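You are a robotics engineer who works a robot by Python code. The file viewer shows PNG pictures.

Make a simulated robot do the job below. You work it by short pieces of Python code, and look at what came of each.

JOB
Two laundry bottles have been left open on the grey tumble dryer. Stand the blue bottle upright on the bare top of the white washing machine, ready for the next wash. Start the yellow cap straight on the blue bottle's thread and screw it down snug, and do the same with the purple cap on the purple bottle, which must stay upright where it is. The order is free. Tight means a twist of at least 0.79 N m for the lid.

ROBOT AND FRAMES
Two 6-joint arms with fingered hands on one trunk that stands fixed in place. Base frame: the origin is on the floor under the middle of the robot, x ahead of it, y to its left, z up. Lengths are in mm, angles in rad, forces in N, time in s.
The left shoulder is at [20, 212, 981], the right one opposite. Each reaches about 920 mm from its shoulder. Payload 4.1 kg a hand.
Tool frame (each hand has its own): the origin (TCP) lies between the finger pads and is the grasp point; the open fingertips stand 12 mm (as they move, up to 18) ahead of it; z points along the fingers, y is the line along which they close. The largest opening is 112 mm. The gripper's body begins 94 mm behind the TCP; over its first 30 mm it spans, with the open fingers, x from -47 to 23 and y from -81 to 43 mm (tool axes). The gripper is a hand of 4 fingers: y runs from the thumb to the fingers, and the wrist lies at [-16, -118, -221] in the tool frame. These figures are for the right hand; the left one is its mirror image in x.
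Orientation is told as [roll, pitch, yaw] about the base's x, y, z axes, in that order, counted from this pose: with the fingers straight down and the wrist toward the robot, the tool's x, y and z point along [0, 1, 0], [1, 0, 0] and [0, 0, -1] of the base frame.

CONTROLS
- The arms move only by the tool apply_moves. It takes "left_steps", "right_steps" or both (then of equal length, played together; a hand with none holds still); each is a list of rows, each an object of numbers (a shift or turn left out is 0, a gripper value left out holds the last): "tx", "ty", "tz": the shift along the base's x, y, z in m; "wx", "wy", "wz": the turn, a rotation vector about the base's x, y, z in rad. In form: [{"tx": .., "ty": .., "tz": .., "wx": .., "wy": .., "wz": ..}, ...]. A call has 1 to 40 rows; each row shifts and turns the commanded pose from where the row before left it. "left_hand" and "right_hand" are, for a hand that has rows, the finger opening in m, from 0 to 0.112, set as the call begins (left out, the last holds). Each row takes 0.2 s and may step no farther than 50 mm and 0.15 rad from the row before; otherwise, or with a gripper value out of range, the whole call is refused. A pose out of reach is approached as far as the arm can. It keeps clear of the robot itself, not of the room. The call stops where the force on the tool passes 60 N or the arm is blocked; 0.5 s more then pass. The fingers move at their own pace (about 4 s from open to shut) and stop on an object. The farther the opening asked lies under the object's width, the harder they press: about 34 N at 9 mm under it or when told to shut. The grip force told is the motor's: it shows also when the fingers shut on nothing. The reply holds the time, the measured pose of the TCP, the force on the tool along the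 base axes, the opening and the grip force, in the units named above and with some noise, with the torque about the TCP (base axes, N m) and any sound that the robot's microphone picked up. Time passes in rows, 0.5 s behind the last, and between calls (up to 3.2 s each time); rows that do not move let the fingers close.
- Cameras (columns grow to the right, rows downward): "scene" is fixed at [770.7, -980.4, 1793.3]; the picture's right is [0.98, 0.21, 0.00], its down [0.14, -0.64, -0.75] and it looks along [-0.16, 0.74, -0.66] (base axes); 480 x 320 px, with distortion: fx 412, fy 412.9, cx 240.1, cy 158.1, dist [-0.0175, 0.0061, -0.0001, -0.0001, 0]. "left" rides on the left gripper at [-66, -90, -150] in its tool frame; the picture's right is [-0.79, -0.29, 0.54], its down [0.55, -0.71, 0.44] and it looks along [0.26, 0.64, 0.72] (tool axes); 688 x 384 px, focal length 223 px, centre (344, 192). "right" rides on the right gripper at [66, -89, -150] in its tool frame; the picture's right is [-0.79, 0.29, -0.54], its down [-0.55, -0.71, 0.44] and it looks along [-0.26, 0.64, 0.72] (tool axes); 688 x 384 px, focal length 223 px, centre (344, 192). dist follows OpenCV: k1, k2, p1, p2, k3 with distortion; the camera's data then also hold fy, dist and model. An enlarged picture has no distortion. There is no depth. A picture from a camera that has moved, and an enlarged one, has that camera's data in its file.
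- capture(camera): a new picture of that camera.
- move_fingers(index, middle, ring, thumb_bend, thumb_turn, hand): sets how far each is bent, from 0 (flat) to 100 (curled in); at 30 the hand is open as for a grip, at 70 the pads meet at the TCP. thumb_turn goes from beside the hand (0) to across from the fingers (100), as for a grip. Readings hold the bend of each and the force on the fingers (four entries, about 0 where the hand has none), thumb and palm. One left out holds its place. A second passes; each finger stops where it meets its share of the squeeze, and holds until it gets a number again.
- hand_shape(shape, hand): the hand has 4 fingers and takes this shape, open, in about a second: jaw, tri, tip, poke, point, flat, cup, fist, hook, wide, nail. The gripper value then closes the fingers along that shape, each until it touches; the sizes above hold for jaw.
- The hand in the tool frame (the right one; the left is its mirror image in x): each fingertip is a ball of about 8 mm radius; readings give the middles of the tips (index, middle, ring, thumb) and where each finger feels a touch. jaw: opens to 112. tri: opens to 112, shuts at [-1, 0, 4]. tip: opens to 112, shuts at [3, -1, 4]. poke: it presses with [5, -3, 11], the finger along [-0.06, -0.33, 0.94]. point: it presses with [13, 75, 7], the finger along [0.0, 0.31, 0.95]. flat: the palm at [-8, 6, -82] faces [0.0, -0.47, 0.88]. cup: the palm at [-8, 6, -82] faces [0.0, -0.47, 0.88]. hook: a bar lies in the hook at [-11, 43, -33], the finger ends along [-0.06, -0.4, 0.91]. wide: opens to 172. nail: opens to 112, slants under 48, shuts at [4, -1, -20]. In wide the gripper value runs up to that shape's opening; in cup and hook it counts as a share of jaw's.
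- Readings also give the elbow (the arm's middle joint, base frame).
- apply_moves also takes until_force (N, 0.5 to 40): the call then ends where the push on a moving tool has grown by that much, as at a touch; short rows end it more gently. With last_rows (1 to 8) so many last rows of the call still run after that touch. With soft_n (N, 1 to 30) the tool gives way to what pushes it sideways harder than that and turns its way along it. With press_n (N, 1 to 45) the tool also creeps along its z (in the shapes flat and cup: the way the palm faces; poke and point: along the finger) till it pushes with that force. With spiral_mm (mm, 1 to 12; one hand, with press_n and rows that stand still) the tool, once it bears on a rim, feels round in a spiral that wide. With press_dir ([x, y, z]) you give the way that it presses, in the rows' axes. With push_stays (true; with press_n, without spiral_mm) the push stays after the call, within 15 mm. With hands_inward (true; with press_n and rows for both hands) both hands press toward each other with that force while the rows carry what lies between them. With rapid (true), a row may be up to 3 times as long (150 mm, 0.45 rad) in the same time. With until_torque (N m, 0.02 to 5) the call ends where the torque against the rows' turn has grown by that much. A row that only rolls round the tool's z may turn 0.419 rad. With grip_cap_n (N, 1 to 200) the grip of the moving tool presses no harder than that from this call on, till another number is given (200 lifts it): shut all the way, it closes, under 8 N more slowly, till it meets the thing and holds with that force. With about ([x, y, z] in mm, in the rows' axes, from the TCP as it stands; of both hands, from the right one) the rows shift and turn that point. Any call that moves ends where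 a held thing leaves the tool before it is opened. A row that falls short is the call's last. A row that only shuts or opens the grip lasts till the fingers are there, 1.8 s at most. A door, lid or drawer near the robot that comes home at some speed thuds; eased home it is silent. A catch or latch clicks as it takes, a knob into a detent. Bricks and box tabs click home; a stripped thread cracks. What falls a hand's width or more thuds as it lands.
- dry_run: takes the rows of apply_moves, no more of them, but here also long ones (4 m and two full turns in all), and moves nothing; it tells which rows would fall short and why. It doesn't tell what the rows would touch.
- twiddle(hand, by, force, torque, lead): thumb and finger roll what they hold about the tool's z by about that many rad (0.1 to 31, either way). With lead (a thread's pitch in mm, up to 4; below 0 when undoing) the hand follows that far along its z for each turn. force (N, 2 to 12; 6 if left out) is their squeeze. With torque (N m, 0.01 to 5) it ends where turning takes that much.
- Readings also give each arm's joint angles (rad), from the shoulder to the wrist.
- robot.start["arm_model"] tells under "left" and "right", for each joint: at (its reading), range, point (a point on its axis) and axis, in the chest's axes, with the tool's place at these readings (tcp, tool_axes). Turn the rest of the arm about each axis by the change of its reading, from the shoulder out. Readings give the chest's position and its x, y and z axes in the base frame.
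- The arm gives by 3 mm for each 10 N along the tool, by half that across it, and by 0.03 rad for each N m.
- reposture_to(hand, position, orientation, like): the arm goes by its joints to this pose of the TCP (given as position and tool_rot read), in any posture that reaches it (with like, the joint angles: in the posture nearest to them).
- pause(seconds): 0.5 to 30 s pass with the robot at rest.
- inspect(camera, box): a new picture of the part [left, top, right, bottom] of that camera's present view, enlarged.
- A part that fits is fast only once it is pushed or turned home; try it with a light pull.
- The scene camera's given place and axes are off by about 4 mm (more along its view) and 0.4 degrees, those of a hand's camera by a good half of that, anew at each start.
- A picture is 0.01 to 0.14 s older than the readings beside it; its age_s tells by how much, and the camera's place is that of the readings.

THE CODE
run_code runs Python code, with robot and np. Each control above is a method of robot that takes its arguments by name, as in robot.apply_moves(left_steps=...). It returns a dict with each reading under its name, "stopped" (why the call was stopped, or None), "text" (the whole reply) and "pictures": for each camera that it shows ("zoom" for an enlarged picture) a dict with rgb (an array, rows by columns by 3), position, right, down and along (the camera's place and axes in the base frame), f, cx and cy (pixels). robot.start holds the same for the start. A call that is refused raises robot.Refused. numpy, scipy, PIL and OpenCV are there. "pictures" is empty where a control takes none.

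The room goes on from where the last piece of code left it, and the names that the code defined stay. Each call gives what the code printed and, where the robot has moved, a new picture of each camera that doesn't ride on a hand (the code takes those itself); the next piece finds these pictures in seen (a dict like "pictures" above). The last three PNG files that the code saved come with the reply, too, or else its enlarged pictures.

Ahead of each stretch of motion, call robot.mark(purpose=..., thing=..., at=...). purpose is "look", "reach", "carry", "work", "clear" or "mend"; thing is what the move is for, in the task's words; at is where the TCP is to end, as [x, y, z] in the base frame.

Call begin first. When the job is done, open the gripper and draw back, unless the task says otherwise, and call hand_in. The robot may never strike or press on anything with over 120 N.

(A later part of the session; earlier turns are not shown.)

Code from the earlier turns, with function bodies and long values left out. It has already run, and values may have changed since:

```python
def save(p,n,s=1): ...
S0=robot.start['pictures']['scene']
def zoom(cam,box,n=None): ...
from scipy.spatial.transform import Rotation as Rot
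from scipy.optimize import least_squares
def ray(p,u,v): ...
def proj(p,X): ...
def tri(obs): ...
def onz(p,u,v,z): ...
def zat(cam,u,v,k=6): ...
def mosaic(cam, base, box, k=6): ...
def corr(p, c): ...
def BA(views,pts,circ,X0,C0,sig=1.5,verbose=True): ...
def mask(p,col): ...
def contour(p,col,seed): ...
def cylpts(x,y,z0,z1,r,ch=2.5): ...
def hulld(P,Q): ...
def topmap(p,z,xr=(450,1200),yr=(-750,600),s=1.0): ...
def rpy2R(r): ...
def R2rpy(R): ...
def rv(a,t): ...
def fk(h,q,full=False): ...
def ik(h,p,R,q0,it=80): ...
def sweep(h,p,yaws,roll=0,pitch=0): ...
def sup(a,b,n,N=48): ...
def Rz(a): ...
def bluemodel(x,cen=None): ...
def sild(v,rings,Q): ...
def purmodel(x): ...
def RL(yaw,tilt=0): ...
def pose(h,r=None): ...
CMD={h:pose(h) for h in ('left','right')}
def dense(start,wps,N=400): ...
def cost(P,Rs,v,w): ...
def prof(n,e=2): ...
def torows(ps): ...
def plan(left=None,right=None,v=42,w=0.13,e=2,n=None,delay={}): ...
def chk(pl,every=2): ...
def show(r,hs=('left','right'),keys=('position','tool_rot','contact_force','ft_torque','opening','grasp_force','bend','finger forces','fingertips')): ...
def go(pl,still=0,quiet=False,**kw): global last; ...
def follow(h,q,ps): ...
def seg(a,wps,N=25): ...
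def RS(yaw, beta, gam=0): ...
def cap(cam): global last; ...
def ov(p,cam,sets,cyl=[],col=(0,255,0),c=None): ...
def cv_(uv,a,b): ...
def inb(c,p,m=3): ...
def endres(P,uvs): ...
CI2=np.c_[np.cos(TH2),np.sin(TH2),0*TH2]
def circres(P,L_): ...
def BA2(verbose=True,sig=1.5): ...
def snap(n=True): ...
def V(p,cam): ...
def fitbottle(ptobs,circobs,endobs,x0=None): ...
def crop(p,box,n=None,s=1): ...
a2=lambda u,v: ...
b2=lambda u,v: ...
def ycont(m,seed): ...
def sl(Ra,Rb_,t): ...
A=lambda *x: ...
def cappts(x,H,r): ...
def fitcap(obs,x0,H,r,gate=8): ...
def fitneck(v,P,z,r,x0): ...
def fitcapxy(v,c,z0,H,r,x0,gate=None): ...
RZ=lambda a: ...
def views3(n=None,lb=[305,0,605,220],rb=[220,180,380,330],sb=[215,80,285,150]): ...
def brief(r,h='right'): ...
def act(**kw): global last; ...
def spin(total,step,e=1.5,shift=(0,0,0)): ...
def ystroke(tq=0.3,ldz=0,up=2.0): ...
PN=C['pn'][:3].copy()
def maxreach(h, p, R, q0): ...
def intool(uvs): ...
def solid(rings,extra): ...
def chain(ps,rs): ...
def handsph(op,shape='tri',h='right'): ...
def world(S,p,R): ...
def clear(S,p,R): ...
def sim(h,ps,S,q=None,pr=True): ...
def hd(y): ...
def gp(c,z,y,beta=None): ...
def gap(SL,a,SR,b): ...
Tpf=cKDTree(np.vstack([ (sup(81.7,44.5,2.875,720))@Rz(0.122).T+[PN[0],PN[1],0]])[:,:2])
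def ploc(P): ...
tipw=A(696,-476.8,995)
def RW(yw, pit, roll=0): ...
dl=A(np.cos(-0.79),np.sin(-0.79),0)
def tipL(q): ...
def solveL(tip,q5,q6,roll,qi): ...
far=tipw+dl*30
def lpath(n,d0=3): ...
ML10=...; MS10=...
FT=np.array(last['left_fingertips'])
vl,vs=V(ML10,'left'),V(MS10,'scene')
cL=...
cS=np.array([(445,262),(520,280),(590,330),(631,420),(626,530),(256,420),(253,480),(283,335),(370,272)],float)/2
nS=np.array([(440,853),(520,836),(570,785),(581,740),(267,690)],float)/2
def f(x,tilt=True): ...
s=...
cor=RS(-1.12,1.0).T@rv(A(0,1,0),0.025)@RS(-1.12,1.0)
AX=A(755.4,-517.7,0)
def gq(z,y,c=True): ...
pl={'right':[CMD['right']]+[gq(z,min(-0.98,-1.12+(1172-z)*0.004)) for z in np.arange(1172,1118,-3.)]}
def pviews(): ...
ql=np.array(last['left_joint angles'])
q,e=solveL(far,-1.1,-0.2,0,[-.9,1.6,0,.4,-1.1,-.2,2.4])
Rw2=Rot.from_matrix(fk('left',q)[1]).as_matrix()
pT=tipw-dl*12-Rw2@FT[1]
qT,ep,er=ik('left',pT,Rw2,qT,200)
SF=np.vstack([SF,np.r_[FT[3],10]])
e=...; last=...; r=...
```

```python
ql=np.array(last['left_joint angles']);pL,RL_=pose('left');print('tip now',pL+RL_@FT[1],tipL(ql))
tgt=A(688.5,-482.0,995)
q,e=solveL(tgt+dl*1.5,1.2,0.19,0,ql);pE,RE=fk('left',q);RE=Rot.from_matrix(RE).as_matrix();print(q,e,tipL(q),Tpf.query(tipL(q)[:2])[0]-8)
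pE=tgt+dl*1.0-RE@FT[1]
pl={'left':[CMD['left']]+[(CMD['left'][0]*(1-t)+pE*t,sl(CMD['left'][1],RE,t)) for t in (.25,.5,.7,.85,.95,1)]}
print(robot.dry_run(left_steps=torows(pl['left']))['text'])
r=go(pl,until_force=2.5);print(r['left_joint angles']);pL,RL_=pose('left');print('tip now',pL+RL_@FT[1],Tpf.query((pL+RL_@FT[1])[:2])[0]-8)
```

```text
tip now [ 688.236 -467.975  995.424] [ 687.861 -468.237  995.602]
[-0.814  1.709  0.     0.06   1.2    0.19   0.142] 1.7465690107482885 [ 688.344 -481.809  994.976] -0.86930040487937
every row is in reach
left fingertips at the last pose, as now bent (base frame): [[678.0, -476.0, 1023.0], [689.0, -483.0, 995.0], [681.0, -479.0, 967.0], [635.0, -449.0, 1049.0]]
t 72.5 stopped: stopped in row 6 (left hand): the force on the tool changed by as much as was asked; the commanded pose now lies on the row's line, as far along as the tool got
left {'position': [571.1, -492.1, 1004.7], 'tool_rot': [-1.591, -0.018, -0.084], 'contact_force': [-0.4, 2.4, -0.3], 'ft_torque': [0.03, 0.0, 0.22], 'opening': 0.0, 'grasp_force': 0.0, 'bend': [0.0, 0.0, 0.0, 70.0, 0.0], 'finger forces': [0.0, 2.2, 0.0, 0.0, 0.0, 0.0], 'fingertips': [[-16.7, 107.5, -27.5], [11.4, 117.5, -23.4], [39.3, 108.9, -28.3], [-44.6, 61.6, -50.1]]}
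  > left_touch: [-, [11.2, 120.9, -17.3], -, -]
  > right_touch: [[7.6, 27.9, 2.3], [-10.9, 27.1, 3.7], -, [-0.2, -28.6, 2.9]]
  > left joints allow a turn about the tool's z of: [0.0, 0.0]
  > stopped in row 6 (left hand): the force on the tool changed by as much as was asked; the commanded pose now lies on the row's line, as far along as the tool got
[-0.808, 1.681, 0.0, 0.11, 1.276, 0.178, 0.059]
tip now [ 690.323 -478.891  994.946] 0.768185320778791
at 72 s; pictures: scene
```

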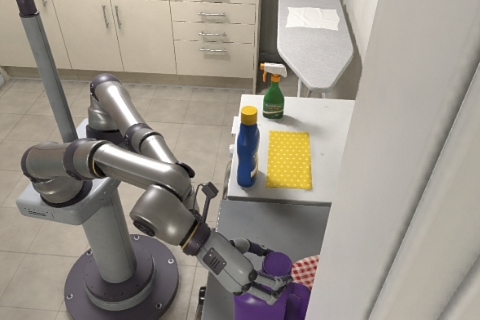

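```python
def yawseq(a,b,slow,fast):
    ys=np.linspace(a,b,400);sp=slow+(fast-slow)*(1-np.exp(-((ys+1.19)/0.17)**2));sp=np.where(ys>-1.19,np.minimum(sp,slow*1.4),sp)
    c=np.r_[0,np.cumsum(np.abs(np.diff(ys))/sp[1:])];n=int(np.ceil(c[-1]+1.2))
    return np.interp(prof(n,1.5)*c[-1],c,ys)
def prow(ys,off):
    # off: cap axis minus TCP at the first yaw
    P=[-Rz(y-ys[0])@off for y in ys]
    return [dict(wz=float(b-a),tx=float((q-p)[0]/1000),ty=float((q-p)[1]/1000)) for a,b,p,q in zip(ys[:-1],ys[1:],P[:-1],P[1:])]
y0=last['right_tool_rot'][2]
rows=prow(yawseq(y0,-1.98,0.045,0.1),A(1,-.3,0));print(len(rows),robot.dry_run(right_steps=rows)['text'])
print(robot.dry_run(right_steps=prow(yawseq(y0,-2.08,0.045,0.1),A(1,-.3,0)))['text'])
robot.mark(purpose='work',thing='purple cap',at=[755,-518,1125])
r=act(right_steps=rows,press_n=4,press_dir=[0,0,-1],until_torque=0.3);show(r);print(r['right_joint angles'])
ML12,MR12,MS12=pviews()
```

```text
15 every row is in reach
right fingertips at the last pose, as now bent (base frame): [[751.0, -549.0, 1132.0], [741.0, -545.0, 1116.0], [704.0, -468.0, 1141.0], [772.0, -487.0, 1126.0]]
every row is in reach
right fingertips at the last pose, as now bent (base frame): [[748.0, -548.0, 1132.0], [738.0, -544.0, 1116.0], [709.0, -464.0, 1141.0], [775.0, -489.0, 1126.0]]
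t 76.3 r [755.8, -517.0, 1127.2] [0.974, 0.009, -1.98] F [-1.0, -0.4, 3.5] T [-0.1, 0.14, 0.0] op 43.7 [16.9, 18.8, 0.1, 0.1, 34.3, 0.1] | LF [-0.9, 1.5, 0.3] LT [-0.01, -0.03, 0.2] | None []
t 76.3 stopped: None
left {'position': [569.8, -492.4, 1005.1], 'tool_rot': [-1.598, -0.021, -0.087], 'contact_force': [-0.9, 1.5, 0.3], 'ft_torque': [-0.01, -0.03, 0.2], 'opening': 0.0, 'grasp_force': 0.1, 'bend': [0.0, 0.0, 0.0, 70.0, 0.0], 'finger forces': [0.1, 1.5, 0.1, 0.0, 0.0, 0.1], 'fingertips': [[-16.7, 107.5, -27.5], [11.4, 117.5, -23.4], [39.3, 108.9, -28.3], [-44.6, 61.6, -50.1]]}
right {'position': [755.8, -517.0, 1127.2], 'tool_rot': [0.974, 0.009, -1.98], 'contact_force': [-1.0, -0.4, 3.5], 'ft_torque': [-0.1, 0.14, 0.0], 'opening': 43.7, 'grasp_force': 33.9, 'bend': [53.0, 52.0, 100.0, 55.0, 100.0], 'finger forces': [16.9, 18.8, 0.1, 0.1, 34.3, 0.1], 'fingertips': [[8.9, 31.6, 3.3], [-11.2, 32.8, 4.4], [-26.8, -24.5, -63.3], [-0.4, -32.3, 3.1]]}
  > left_touch: [-, [10.6, 120.5, -17.0], -, -]
  > right_touch: [[8.2, 28.2, 2.0], [-11.3, 28.2, 6.0], -, [0.2, -27.6, 2.9]]
  > right joints allow a turn about the tool's z of: [0.0, -1.222]
[0.026, 0.956, 0.0, 0.611, -1.408, 1.166, 2.552]
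at 76 s; pictures: scene, a.png, b.png, c.png
```

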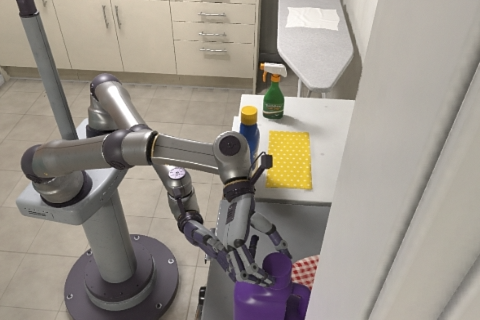

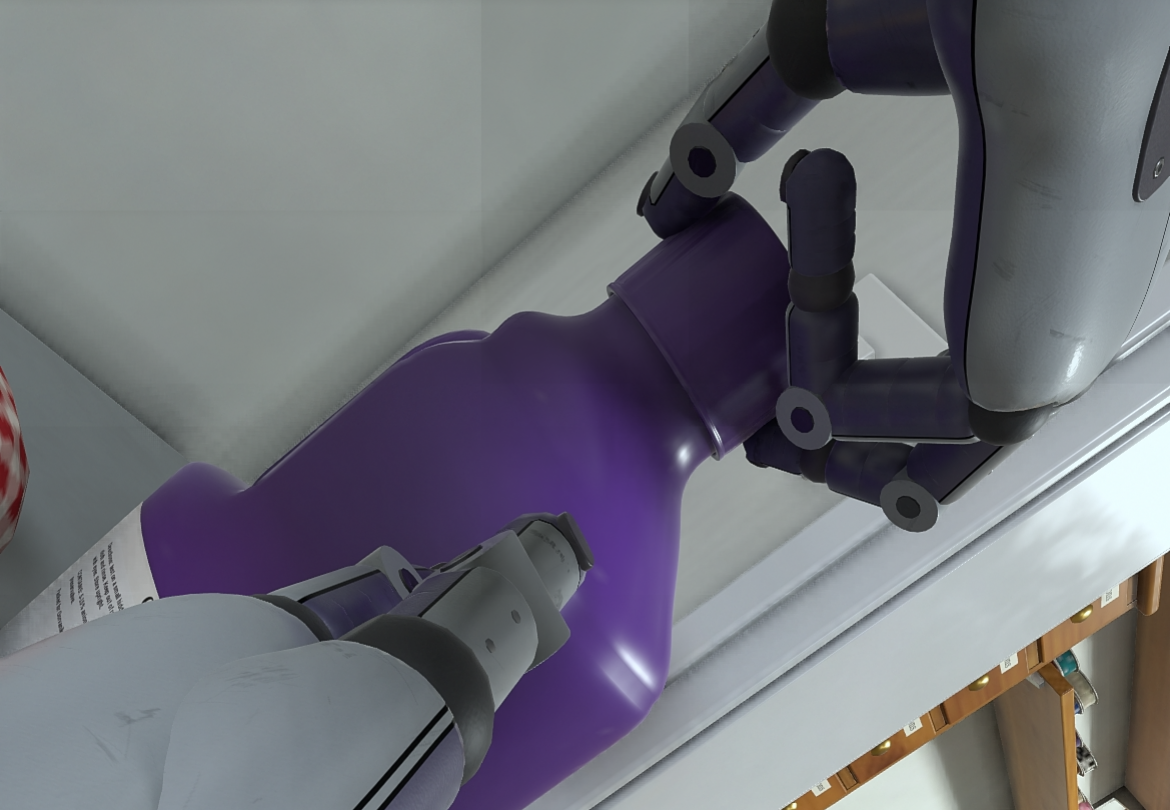

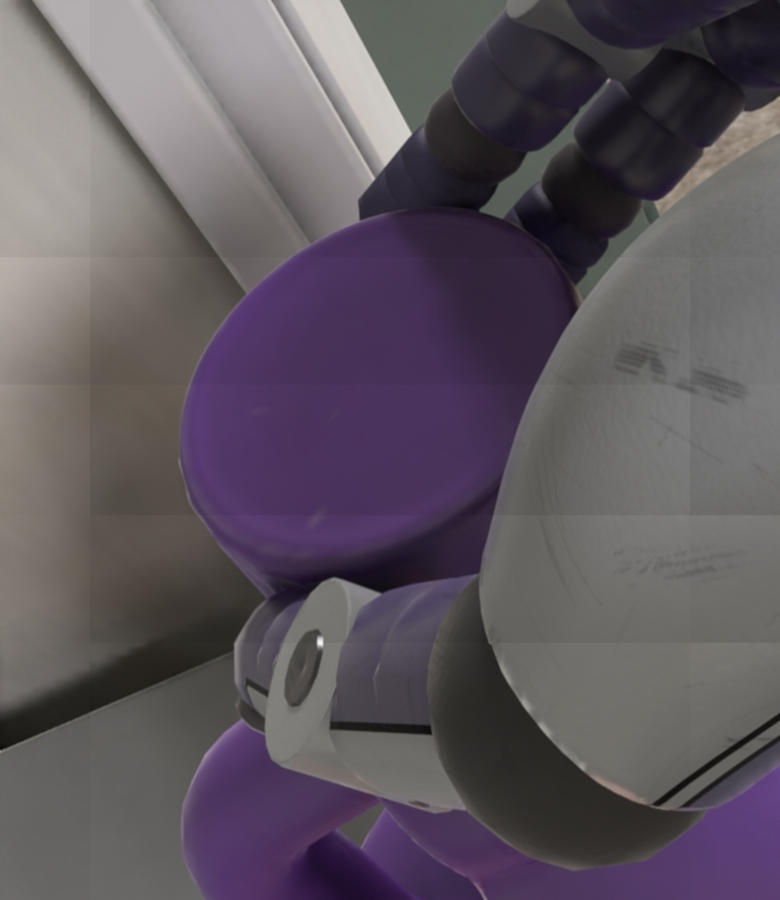

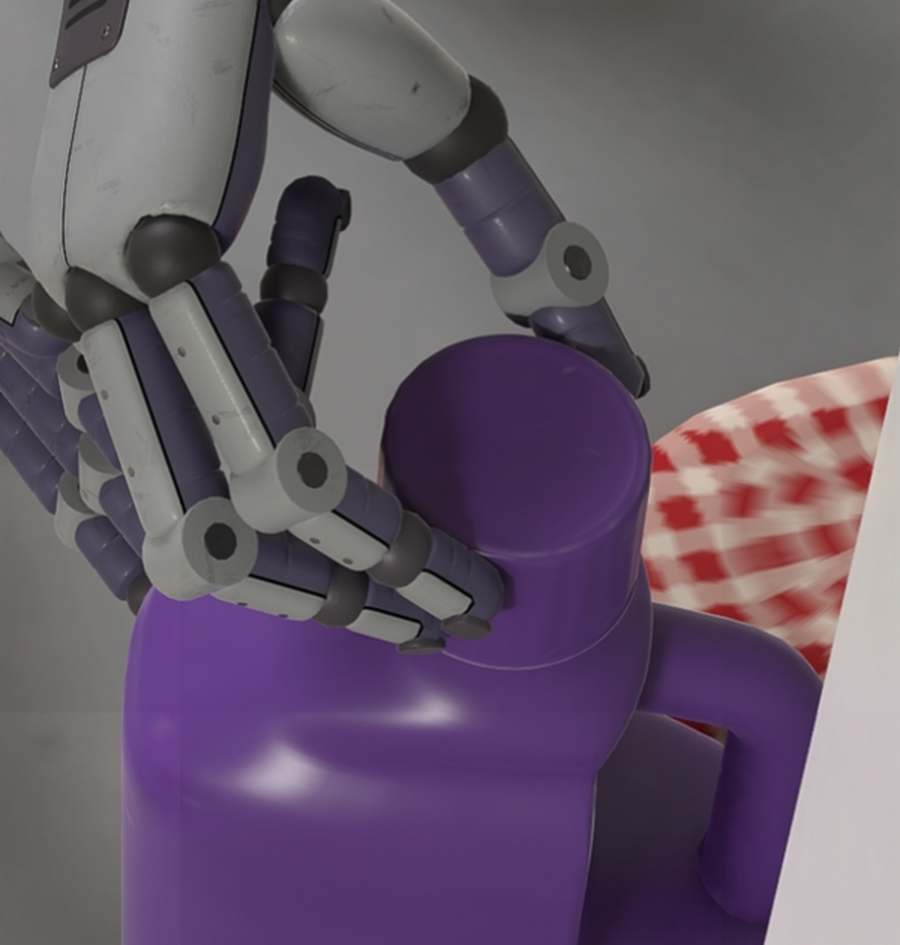

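```python
tot=0.99
def pstroke(y1=-0.94,y2=-2.02,tq=0.25,z=1124.5,press=4):
    global tot
    r=act(right_steps=[{}],right_hand=0.066)
    assert r['right_opening']>60
    rows=prow(yawseq(r['right_tool_rot'][2],y1,0.07,0.14),A(0,0,0))
    dz=z-r['right_position'][2]
    for x in rows: x['tz']=dz/1000/len(rows)
    r=act(right_steps=rows)
    r=act(right_steps=[{}],right_hand=0.0)
    y0=r['right_tool_rot'][2]
    r=act(right_steps=prow(yawseq(y0,y2,0.05,0.1),A(0,0,0)),press_n=press,press_dir=[0,0,-1],until_torque=tq)
    tot+=y0-r['right_tool_rot'][2];print('total',tot,r['right_joint angles'],r['right_fingertips'])
    return r
r=pstroke(z=1125)
if r['stopped'] is None: r=pstroke(z=1124)
ML13,MR13,MS13=pviews()
```

```text
t 77.8 r [756.3, -516.7, 1125.5] [0.975, 0.013, -1.978] F [-0.4, 0.7, -0.4] T [0.0, 0.01, -0.01] op 66.7 [0.0, 0.0, 0.0, 0.0, 0.0, 0.1] | LF [-0.5, 2.1, -0.5] LT [0.02, 0.03, 0.13] | None []
t 80.4 r [756.4, -516.6, 1125.7] [0.974, 0.007, -0.938] F [0.3, -0.2, 0.2] T [-0.02, 0.01, -0.01] op 65.6 [0.1, 0.0, 0.1, 0.0, 0.0, 0.0] | LF [-1.6, 0.8, -1.2] LT [0.04, 0.04, 0.14] | None []
t 81.9 r [756.6, -516.5, 1125.2] [0.973, 0.007, -0.939] F [0.0, -0.5, 0.2] T [-0.12, 0.0, 0.01] op 44.8 [15.8, 17.7, 0.0, 0.0, 31.9, 0.0] | LF [-0.8, 1.0, -0.5] LT [-0.01, -0.01, 0.16] | None []
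t 85.9 r [756.0, -516.2, 1123.8] [0.979, 0.008, -2.005] F [4.7, -1.5, 5.8] T [-0.1, 0.08, 0.06] op 43.6 [17.2, 17.8, 0.0, 0.0, 33.1, 0.1] | LF [-3.6, 3.2, -0.1] LT [0.04, 0.08, 0.35] | None []
total 2.056 [0.021, 1.011, 0.0, 0.513, -1.4, 1.199, 2.52] [[9.2, 31.7, 4.2], [-11.5, 33.3, 3.5], [-28.4, -24.5, -62.7], [-0.4, -32.9, 3.7]]
t 88.2 r [756.2, -516.4, 1123.2] [0.979, 0.006, -2.003] F [-0.8, 1.2, -0.5] T [0.01, -0.01, 0.03] op 66.6 [0.0, 0.1, 0.0, 0.0, 0.0, 0.0] | LF [-0.6, 1.3, -0.3] LT [0.06, 0.02, 0.2] | None []
t 90.8 r [755.7, -516.5, 1122.9] [0.975, 0.01, -0.949] F [0.2, -0.5, -0.2] T [0.0, 0.01, 0.0] op 66.5 [0.0, 0.1, 0.1, 0.0, 0.1, 0.1] | LF [-1.0, 1.5, -0.9] LT [0.02, 0.03, 0.15] | None []
t 92.3 r [758.0, -515.9, 1122.4] [0.974, 0.007, -0.951] F [1.4, 0.4, 0.2] T [-0.02, 0.0, 0.03] op 45.1 [16.8, 17.9, 0.1, 0.1, 32.1, 0.0] | LF [-0.6, 1.6, 0.7] LT [0.01, -0.01, 0.2] | None []
t 96.2 r [756.1, -515.9, 1121.2] [0.981, 0.006, -2.012] F [3.1, -2.7, 2.8] T [-0.05, 0.02, 0.05] op 44.7 [16.4, 18.9, 0.0, 0.1, 33.2, 0.1] | LF [-1.7, 1.0, 0.6] LT [0.01, -0.01, 0.12] | None []
total 3.117 [0.021, 1.023, 0.0, 0.497, -1.401, 1.206, 2.522] [[8.5, 31.1, 4.0], [-11.5, 33.0, 3.6], [-26.5, -24.2, -63.2], [0.1, -34.0, 3.1]]
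at 96 s; pictures: scene, a.png, b.png, c.png
```

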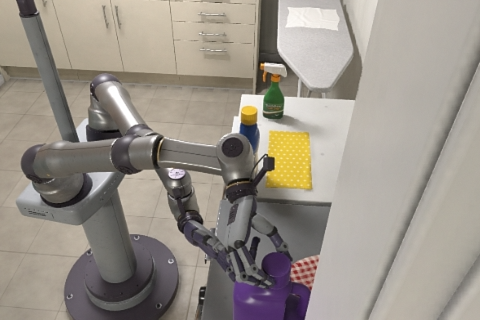

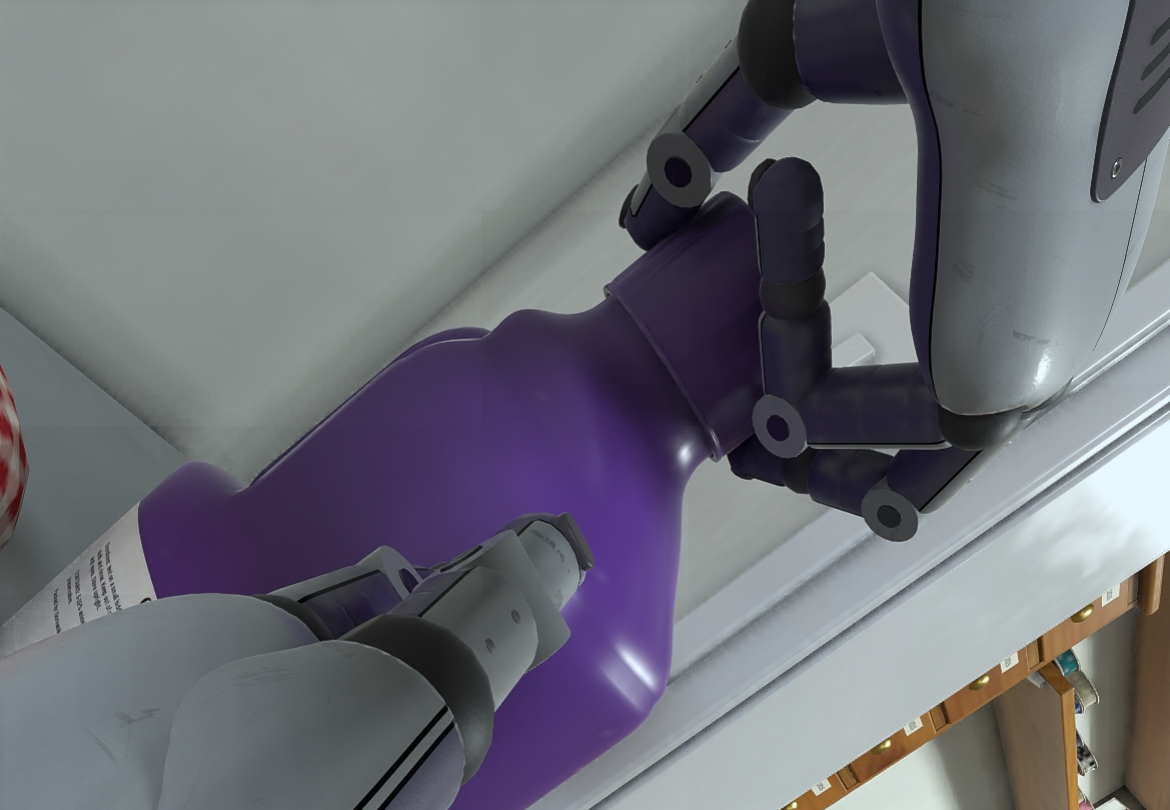

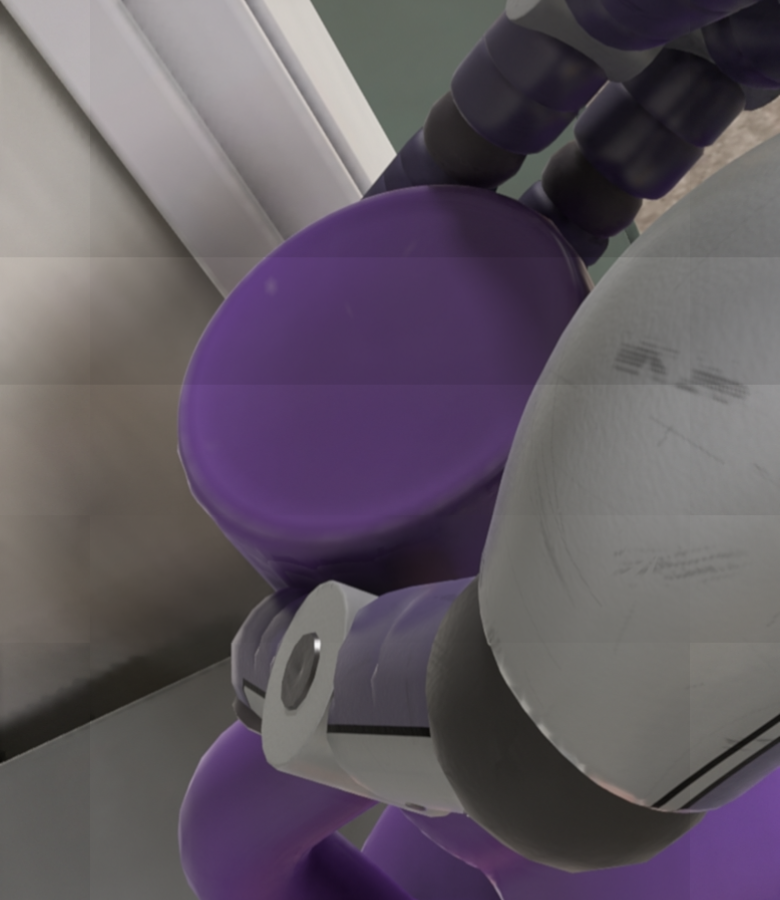

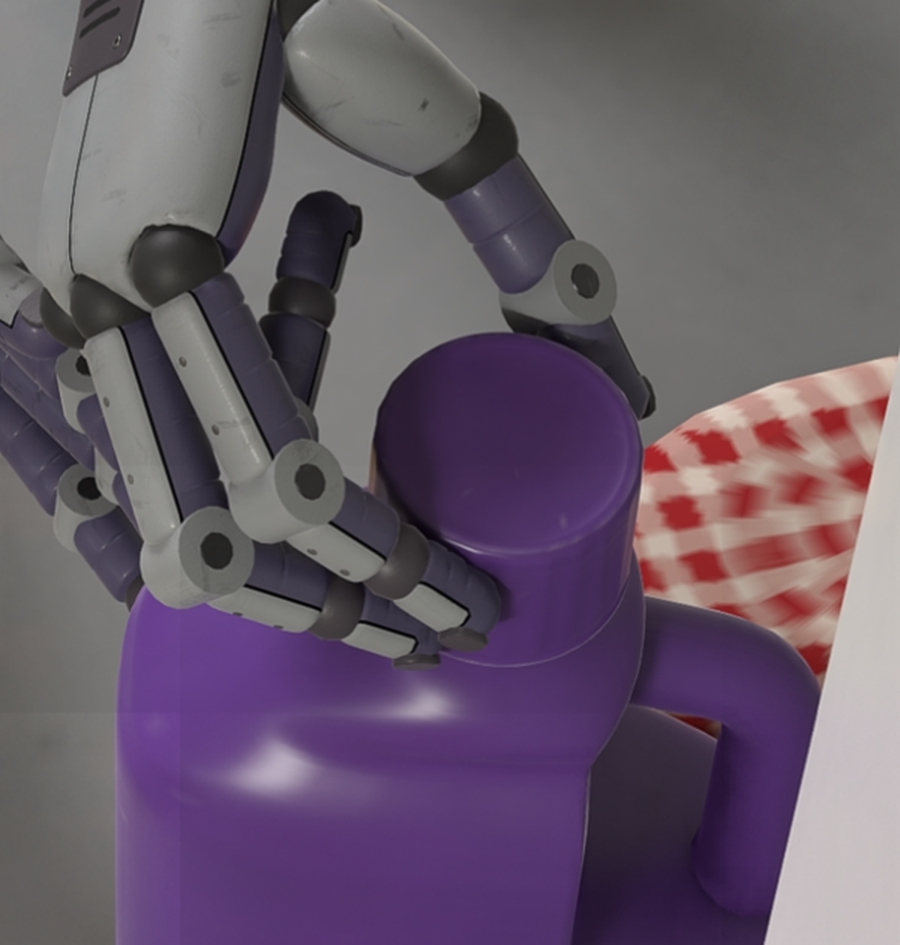

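```python
r=pstroke(z=1124);show(r)
ML14,MR14,MS14=pviews()
```

```text
t 98.1 r [756.1, -515.8, 1121.2] [0.982, 0.007, -2.015] F [0.4, 0.0, -0.4] T [-0.01, 0.01, 0.04] op 65.6 [0.0, 0.0, 0.0, 0.0, 0.0, 0.1] | LF [-0.4, 2.1, -1.0] LT [0.03, 0.02, 0.23] | None []
t 100.8 r [756.3, -516.8, 1121.4] [0.977, 0.009, -0.942] F [-0.5, -0.4, 0.0] T [0.03, 0.01, 0.0] op 65.1 [0.1, 0.0, 0.0, 0.1, 0.1, 0.0] | LF [-0.3, -0.4, -0.3] LT [0.01, 0.0, 0.06] | None []
t 102.3 r [756.4, -516.4, 1121.3] [0.975, 0.009, -0.942] F [2.4, -0.7, 0.3] T [-0.04, -0.02, 0.05] op 44.5 [16.1, 16.8, 0.0, 0.0, 31.6, 0.0] | LF [-0.3, 0.7, 1.0] LT [0.01, 0.0, 0.04] | None []
t 105.8 r [754.3, -517.6, 1120.4] [0.978, 0.004, -2.014] F [3.6, -2.8, 4.6] T [-0.08, 0.06, 0.07] op 43.5 [17.2, 18.4, 0.0, 0.0, 34.0, 0.1] | LF [-2.3, 3.1, 0.0] LT [0.01, 0.03, 0.29] | None []
total 4.189 [0.023, 1.012, 0.0, 0.52, -1.407, 1.208, 2.534] [[8.4, 30.3, 4.0], [-10.9, 32.3, 4.2], [-27.3, -23.7, -63.0], [1.3, -34.0, 3.3]]
t 105.8 stopped: None
left {'position': [570.0, -493.4, 1005.0], 'tool_rot': [-1.598, -0.021, -0.086], 'contact_force': [-2.3, 3.1, 0.0], 'ft_torque': [0.01, 0.03, 0.29], 'opening': 0.0, 'grasp_force': 0.0, 'bend': [0.0, 0.0, 0.0, 70.0, 0.0], 'finger forces': [0.0, 2.5, 0.1, 0.0, 0.0, 0.1], 'fingertips': [[-16.7, 107.5, -27.5], [10.5, 117.8, -23.0], [39.3, 108.9, -28.3], [-44.6, 61.6, -50.1]]}
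right {'position': [754.3, -517.6, 1120.4], 'tool_rot': [0.978, 0.004, -2.014], 'contact_force': [3.6, -2.8, 4.6], 'ft_torque': [-0.08, 0.06, 0.07], 'opening': 43.5, 'grasp_force': 34.2, 'bend': [54.0, 53.0, 100.0, 55.0, 100.0], 'finger forces': [17.2, 18.4, 0.0, 0.0, 34.0, 0.1], 'fingertips': [[8.4, 30.3, 4.0], [-10.9, 32.3, 4.2], [-27.3, -23.7, -63.0], [1.3, -34.0, 3.3]]}
  > left_touch: [-, [10.8, 120.9, -16.8], -, -]
  > right_touch: [[7.1, 26.1, -0.3], [-11.3, 28.1, 3.4], -, [0.8, -28.5, 3.4]]
  > right joints allow a turn about the tool's z of: [0.0, 0.0]
at 106 s; pictures: scene, a.png, b.png, c.png
```

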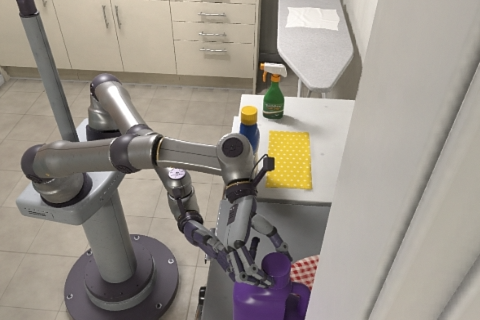

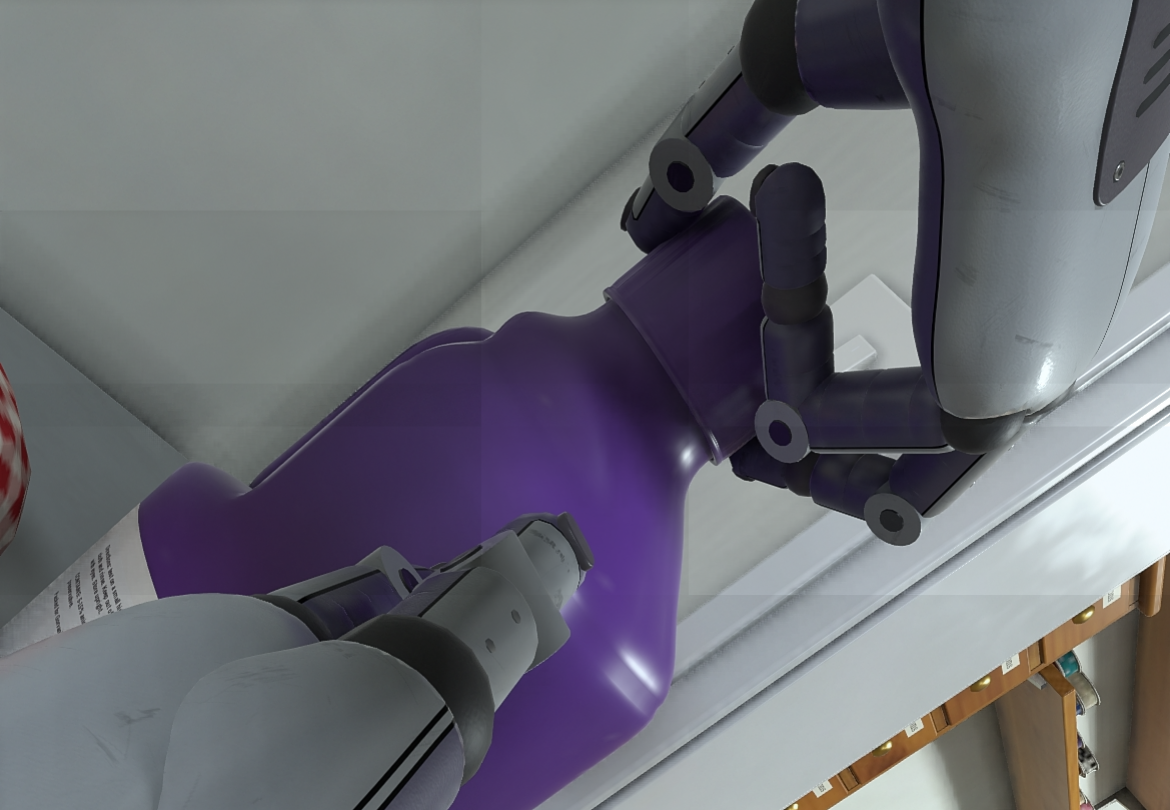

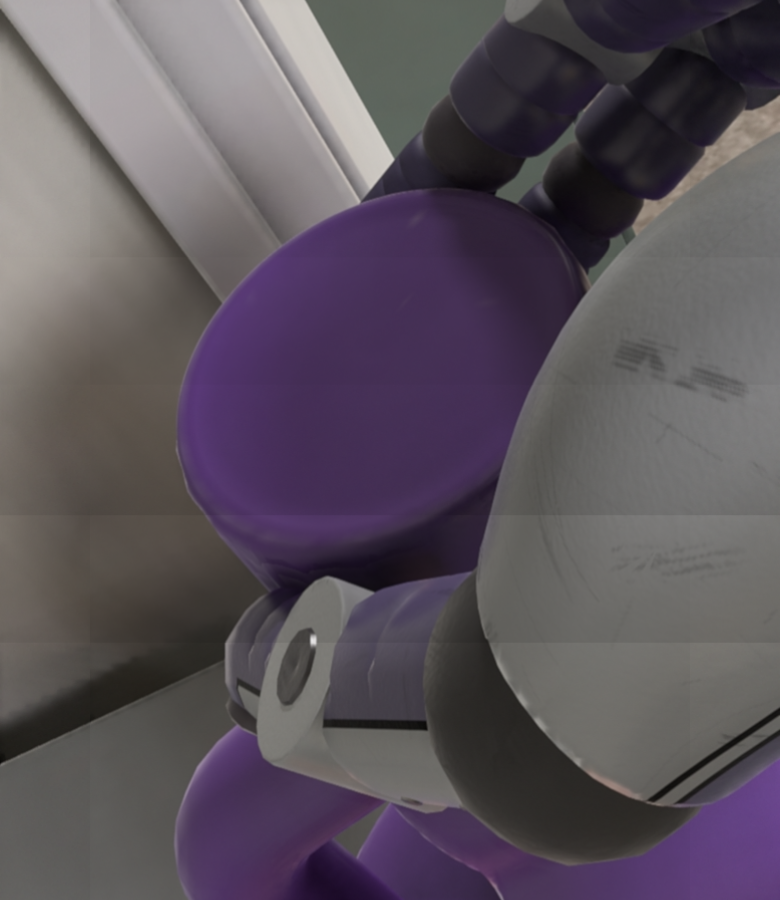

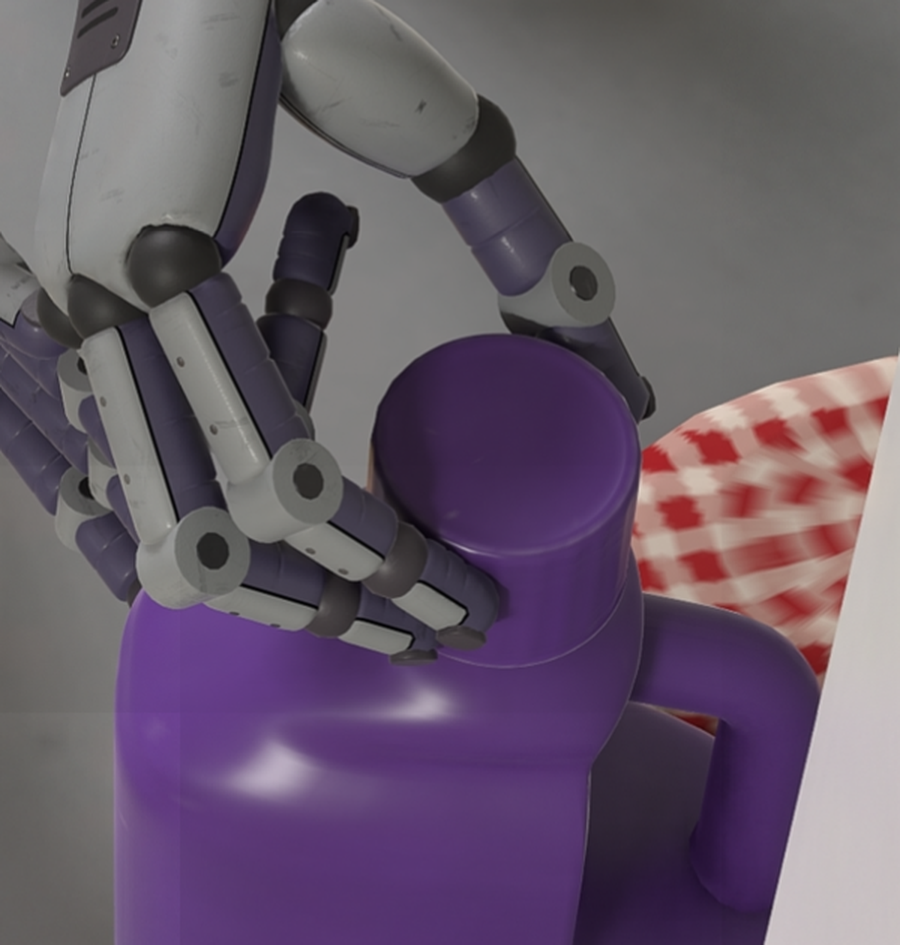

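```python
r=pstroke(y2=-1.52,tq=0.55,z=1124,press=10);show(r)
ML15,MR15,MS15=pviews()
```

```text
t 108.2 r [754.3, -517.9, 1120.7] [0.978, 0.004, -2.016] F [0.0, -0.5, -0.2] T [-0.01, -0.02, 0.0] op 67.7 [0.0, 0.0, 0.0, 0.0, 0.0, 0.0] | LF [-1.2, 1.5, -0.5] LT [0.01, 0.0, 0.11] | None []
t 110.9 r [755.4, -516.4, 1121.6] [0.975, 0.007, -0.947] F [0.0, 0.0, 0.1] T [-0.05, -0.01, 0.01] op 67.6 [0.0, 0.1, 0.0, 0.0, 0.0, 0.0] | LF [-0.3, 1.2, -0.2] LT [0.02, 0.01, 0.15] | None []
t 112.4 r [755.9, -516.1, 1121.2] [0.973, 0.007, -0.948] F [-0.1, 0.1, -0.9] T [-0.03, 0.02, -0.04] op 45.0 [16.1, 17.4, 0.1, 0.1, 31.7, 0.0] | LF [-1.1, 0.8, -1.4] LT [0.04, -0.01, 0.22] | None []
t 116.5 r [753.2, -521.7, 1120.0] [0.976, 0.003, -1.38] F [3.3, -3.9, 1.4] T [0.0, 0.05, 0.2] op 43.6 [19.4, 19.8, 0.1, 0.1, 32.2, 0.0] | LF [-1.1, 5.5, 0.2] LT [0.06, 0.04, 0.83] | stopped in row 9 (right hand): the torque grew by the amount asked; the commanded pose is now the measured one []
total 4.621 [0.23, 0.604, 0.0, 1.208, -1.459, 0.417, 2.443] [[9.7, 32.1, 4.8], [-10.5, 33.5, 4.0], [-28.1, -24.1, -62.9], [-0.4, -32.2, 2.9]]
t 116.5 stopped: stopped in row 9 (right hand): the torque grew by the amount asked; the commanded pose is now the measured one
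left {'position': [578.1, -491.1, 1006.7], 'tool_rot': [-1.597, -0.017, -0.036], 'contact_force': [-1.1, 5.5, 0.2], 'ft_torque': [0.06, 0.04, 0.83], 'opening': 0.0, 'grasp_force': 0.1, 'bend': [0.0, 0.0, 0.0, 70.0, 0.0], 'finger forces': [0.0, 6.8, 0.1, 0.0, 0.0, 0.0], 'fingertips': [[-16.7, 107.5, -27.5], [10.9, 117.4, -21.8], [39.3, 108.9, -28.3], [-44.6, 61.6, -50.1]]}
right {'position': [753.2, -521.7, 1120.0], 'tool_rot': [0.976, 0.003, -1.38], 'contact_force': [3.3, -3.9, 1.4], 'ft_torque': [0.0, 0.05, 0.2], 'opening': 43.6, 'grasp_force': 34.1, 'bend': [53.0, 51.0, 100.0, 55.0, 100.0], 'finger forces': [19.4, 19.8, 0.1, 0.1, 32.2, 0.0], 'fingertips': [[9.7, 32.1, 4.8], [-10.5, 33.5, 4.0], [-28.1, -24.1, -62.9], [-0.4, -32.2, 2.9]]}
  > left_touch: [-, [11.3, 119.5, -15.8], -, -]
  > right_touch: [[8.0, 27.8, 2.5], [-11.1, 28.9, 5.2], -, [-0.5, -27.4, 2.3]]
  > right joints allow a turn about the tool's z of: [0.349, 0.0]
  > stopped in row 9 (right hand): the torque grew by the amount asked; the commanded pose is now the measured one
at 116 s; pictures: scene, a.png, b.png, c.png
```

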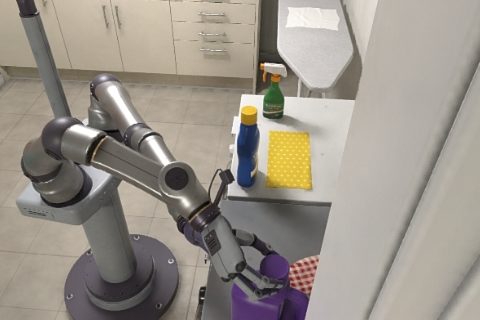

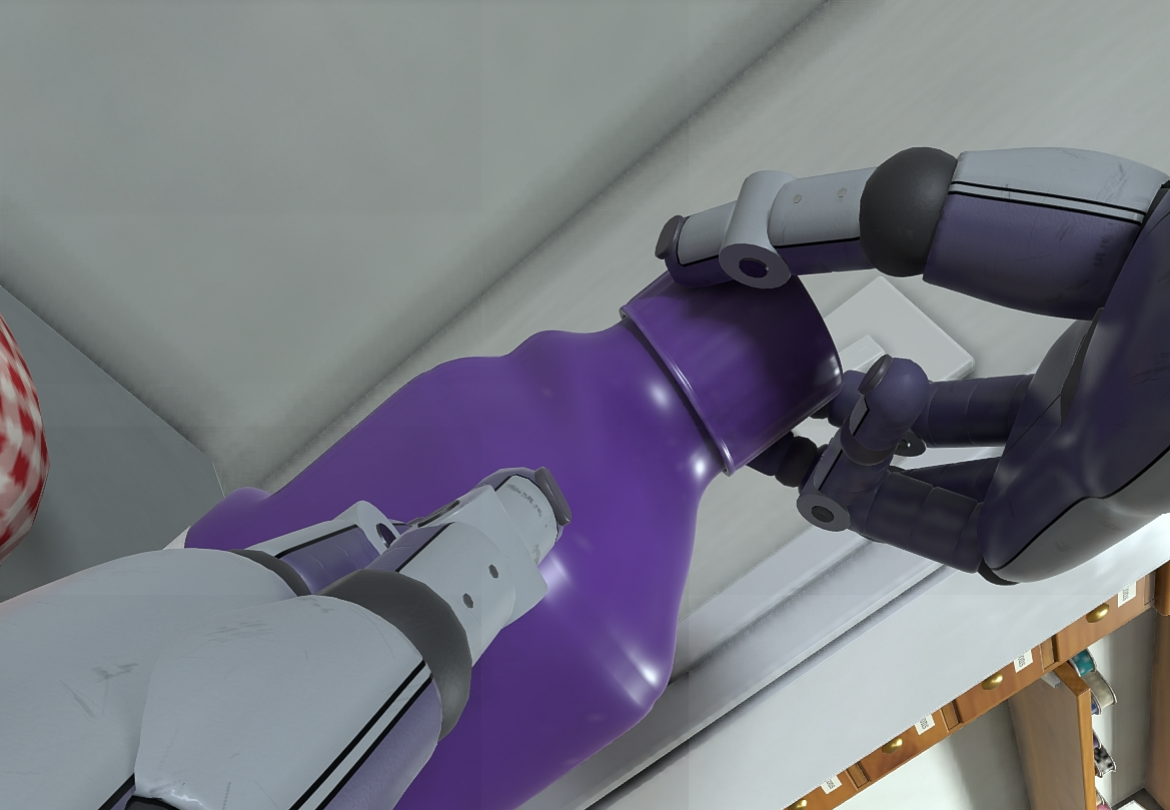

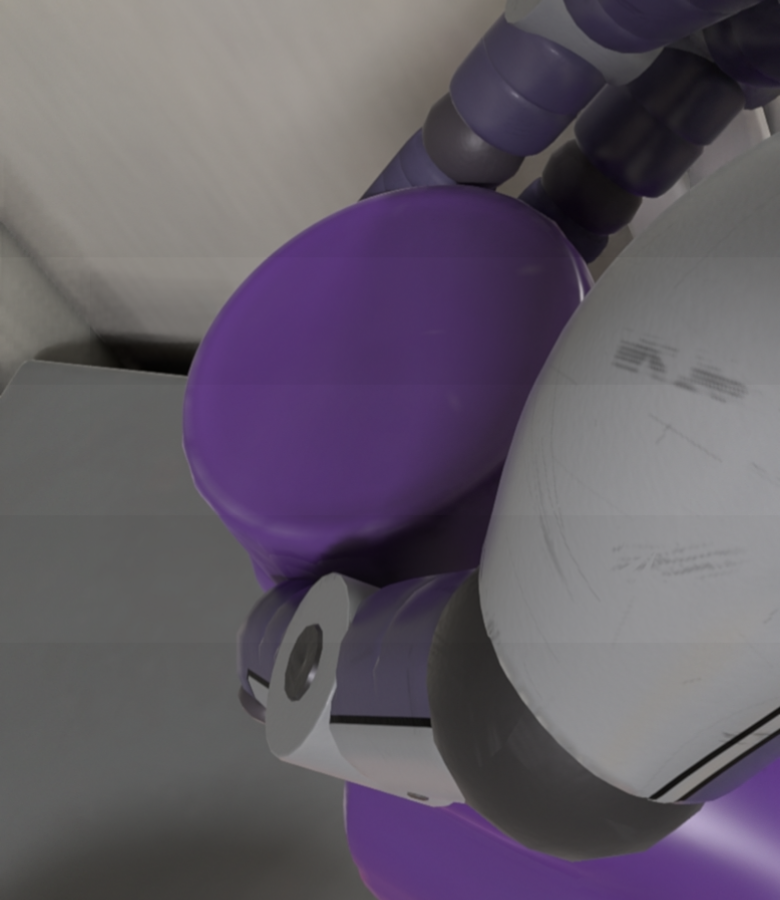

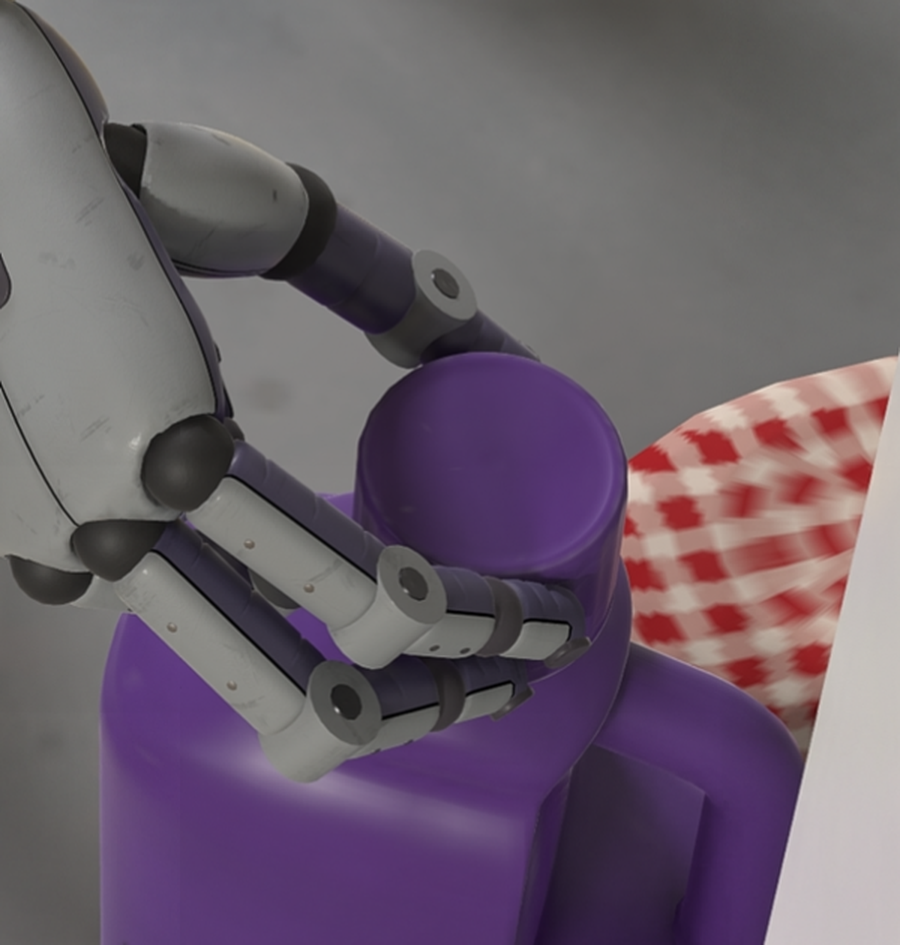

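```python
def both(dr,wz,dlat,n=6,**kw):
    e=A(np.cos(np.radians(225)),np.sin(np.radians(225)),0)*dlat/1000/n;d=np.array(dr)/1000/n
    r=act(right_steps=[dict(tx=float(d[0]),ty=float(d[1]),tz=float(d[2]),wz=wz/n)]*n,left_steps=[dict(tx=float(e[0]),ty=float(e[1]))]*n,**kw)
    p,R=pose('left');print('  left tip',(p+R@np.array(r['left_fingertips'][1])).round(1),r['left_finger forces'],r['left_joint angles'],r['right_fingertips'])
    return r
p,R=pose('left');print(p+R@np.array(last['left_fingertips'][1]))
r=both((0.5,4,-3),-0.08,11,until_torque=0.82)
ML16,MR16,MS16=pviews()
```

```text
[ 696.376 -473.839  997.23 ]
t 118.4 r [753.2, -518.1, 1122.4] [0.975, 0.003, -1.454] F [0.6, -8.2, 6.0] T [-0.05, 0.07, 0.63] op 43.9 [21.4, 21.4, 0.0, 0.0, 30.7, 0.0] | LF [1.1, 11.0, -0.5] LT [0.07, 0.08, 1.2] | None []
  left tip [ 694.5 -472.4  996.6] [0.0, 9.6, 0.0, 0.0, 0.0, 0.0] [-0.836, 1.686, 0.0, 0.113, 1.264, 0.084, 0.082] [[9.7, 32.1, 4.8], [-10.3, 34.8, 4.8], [-28.1, -24.1, -62.9], [-1.1, -31.7, 3.2]]
at 118 s; pictures: scene, a.png, b.png, c.png
```

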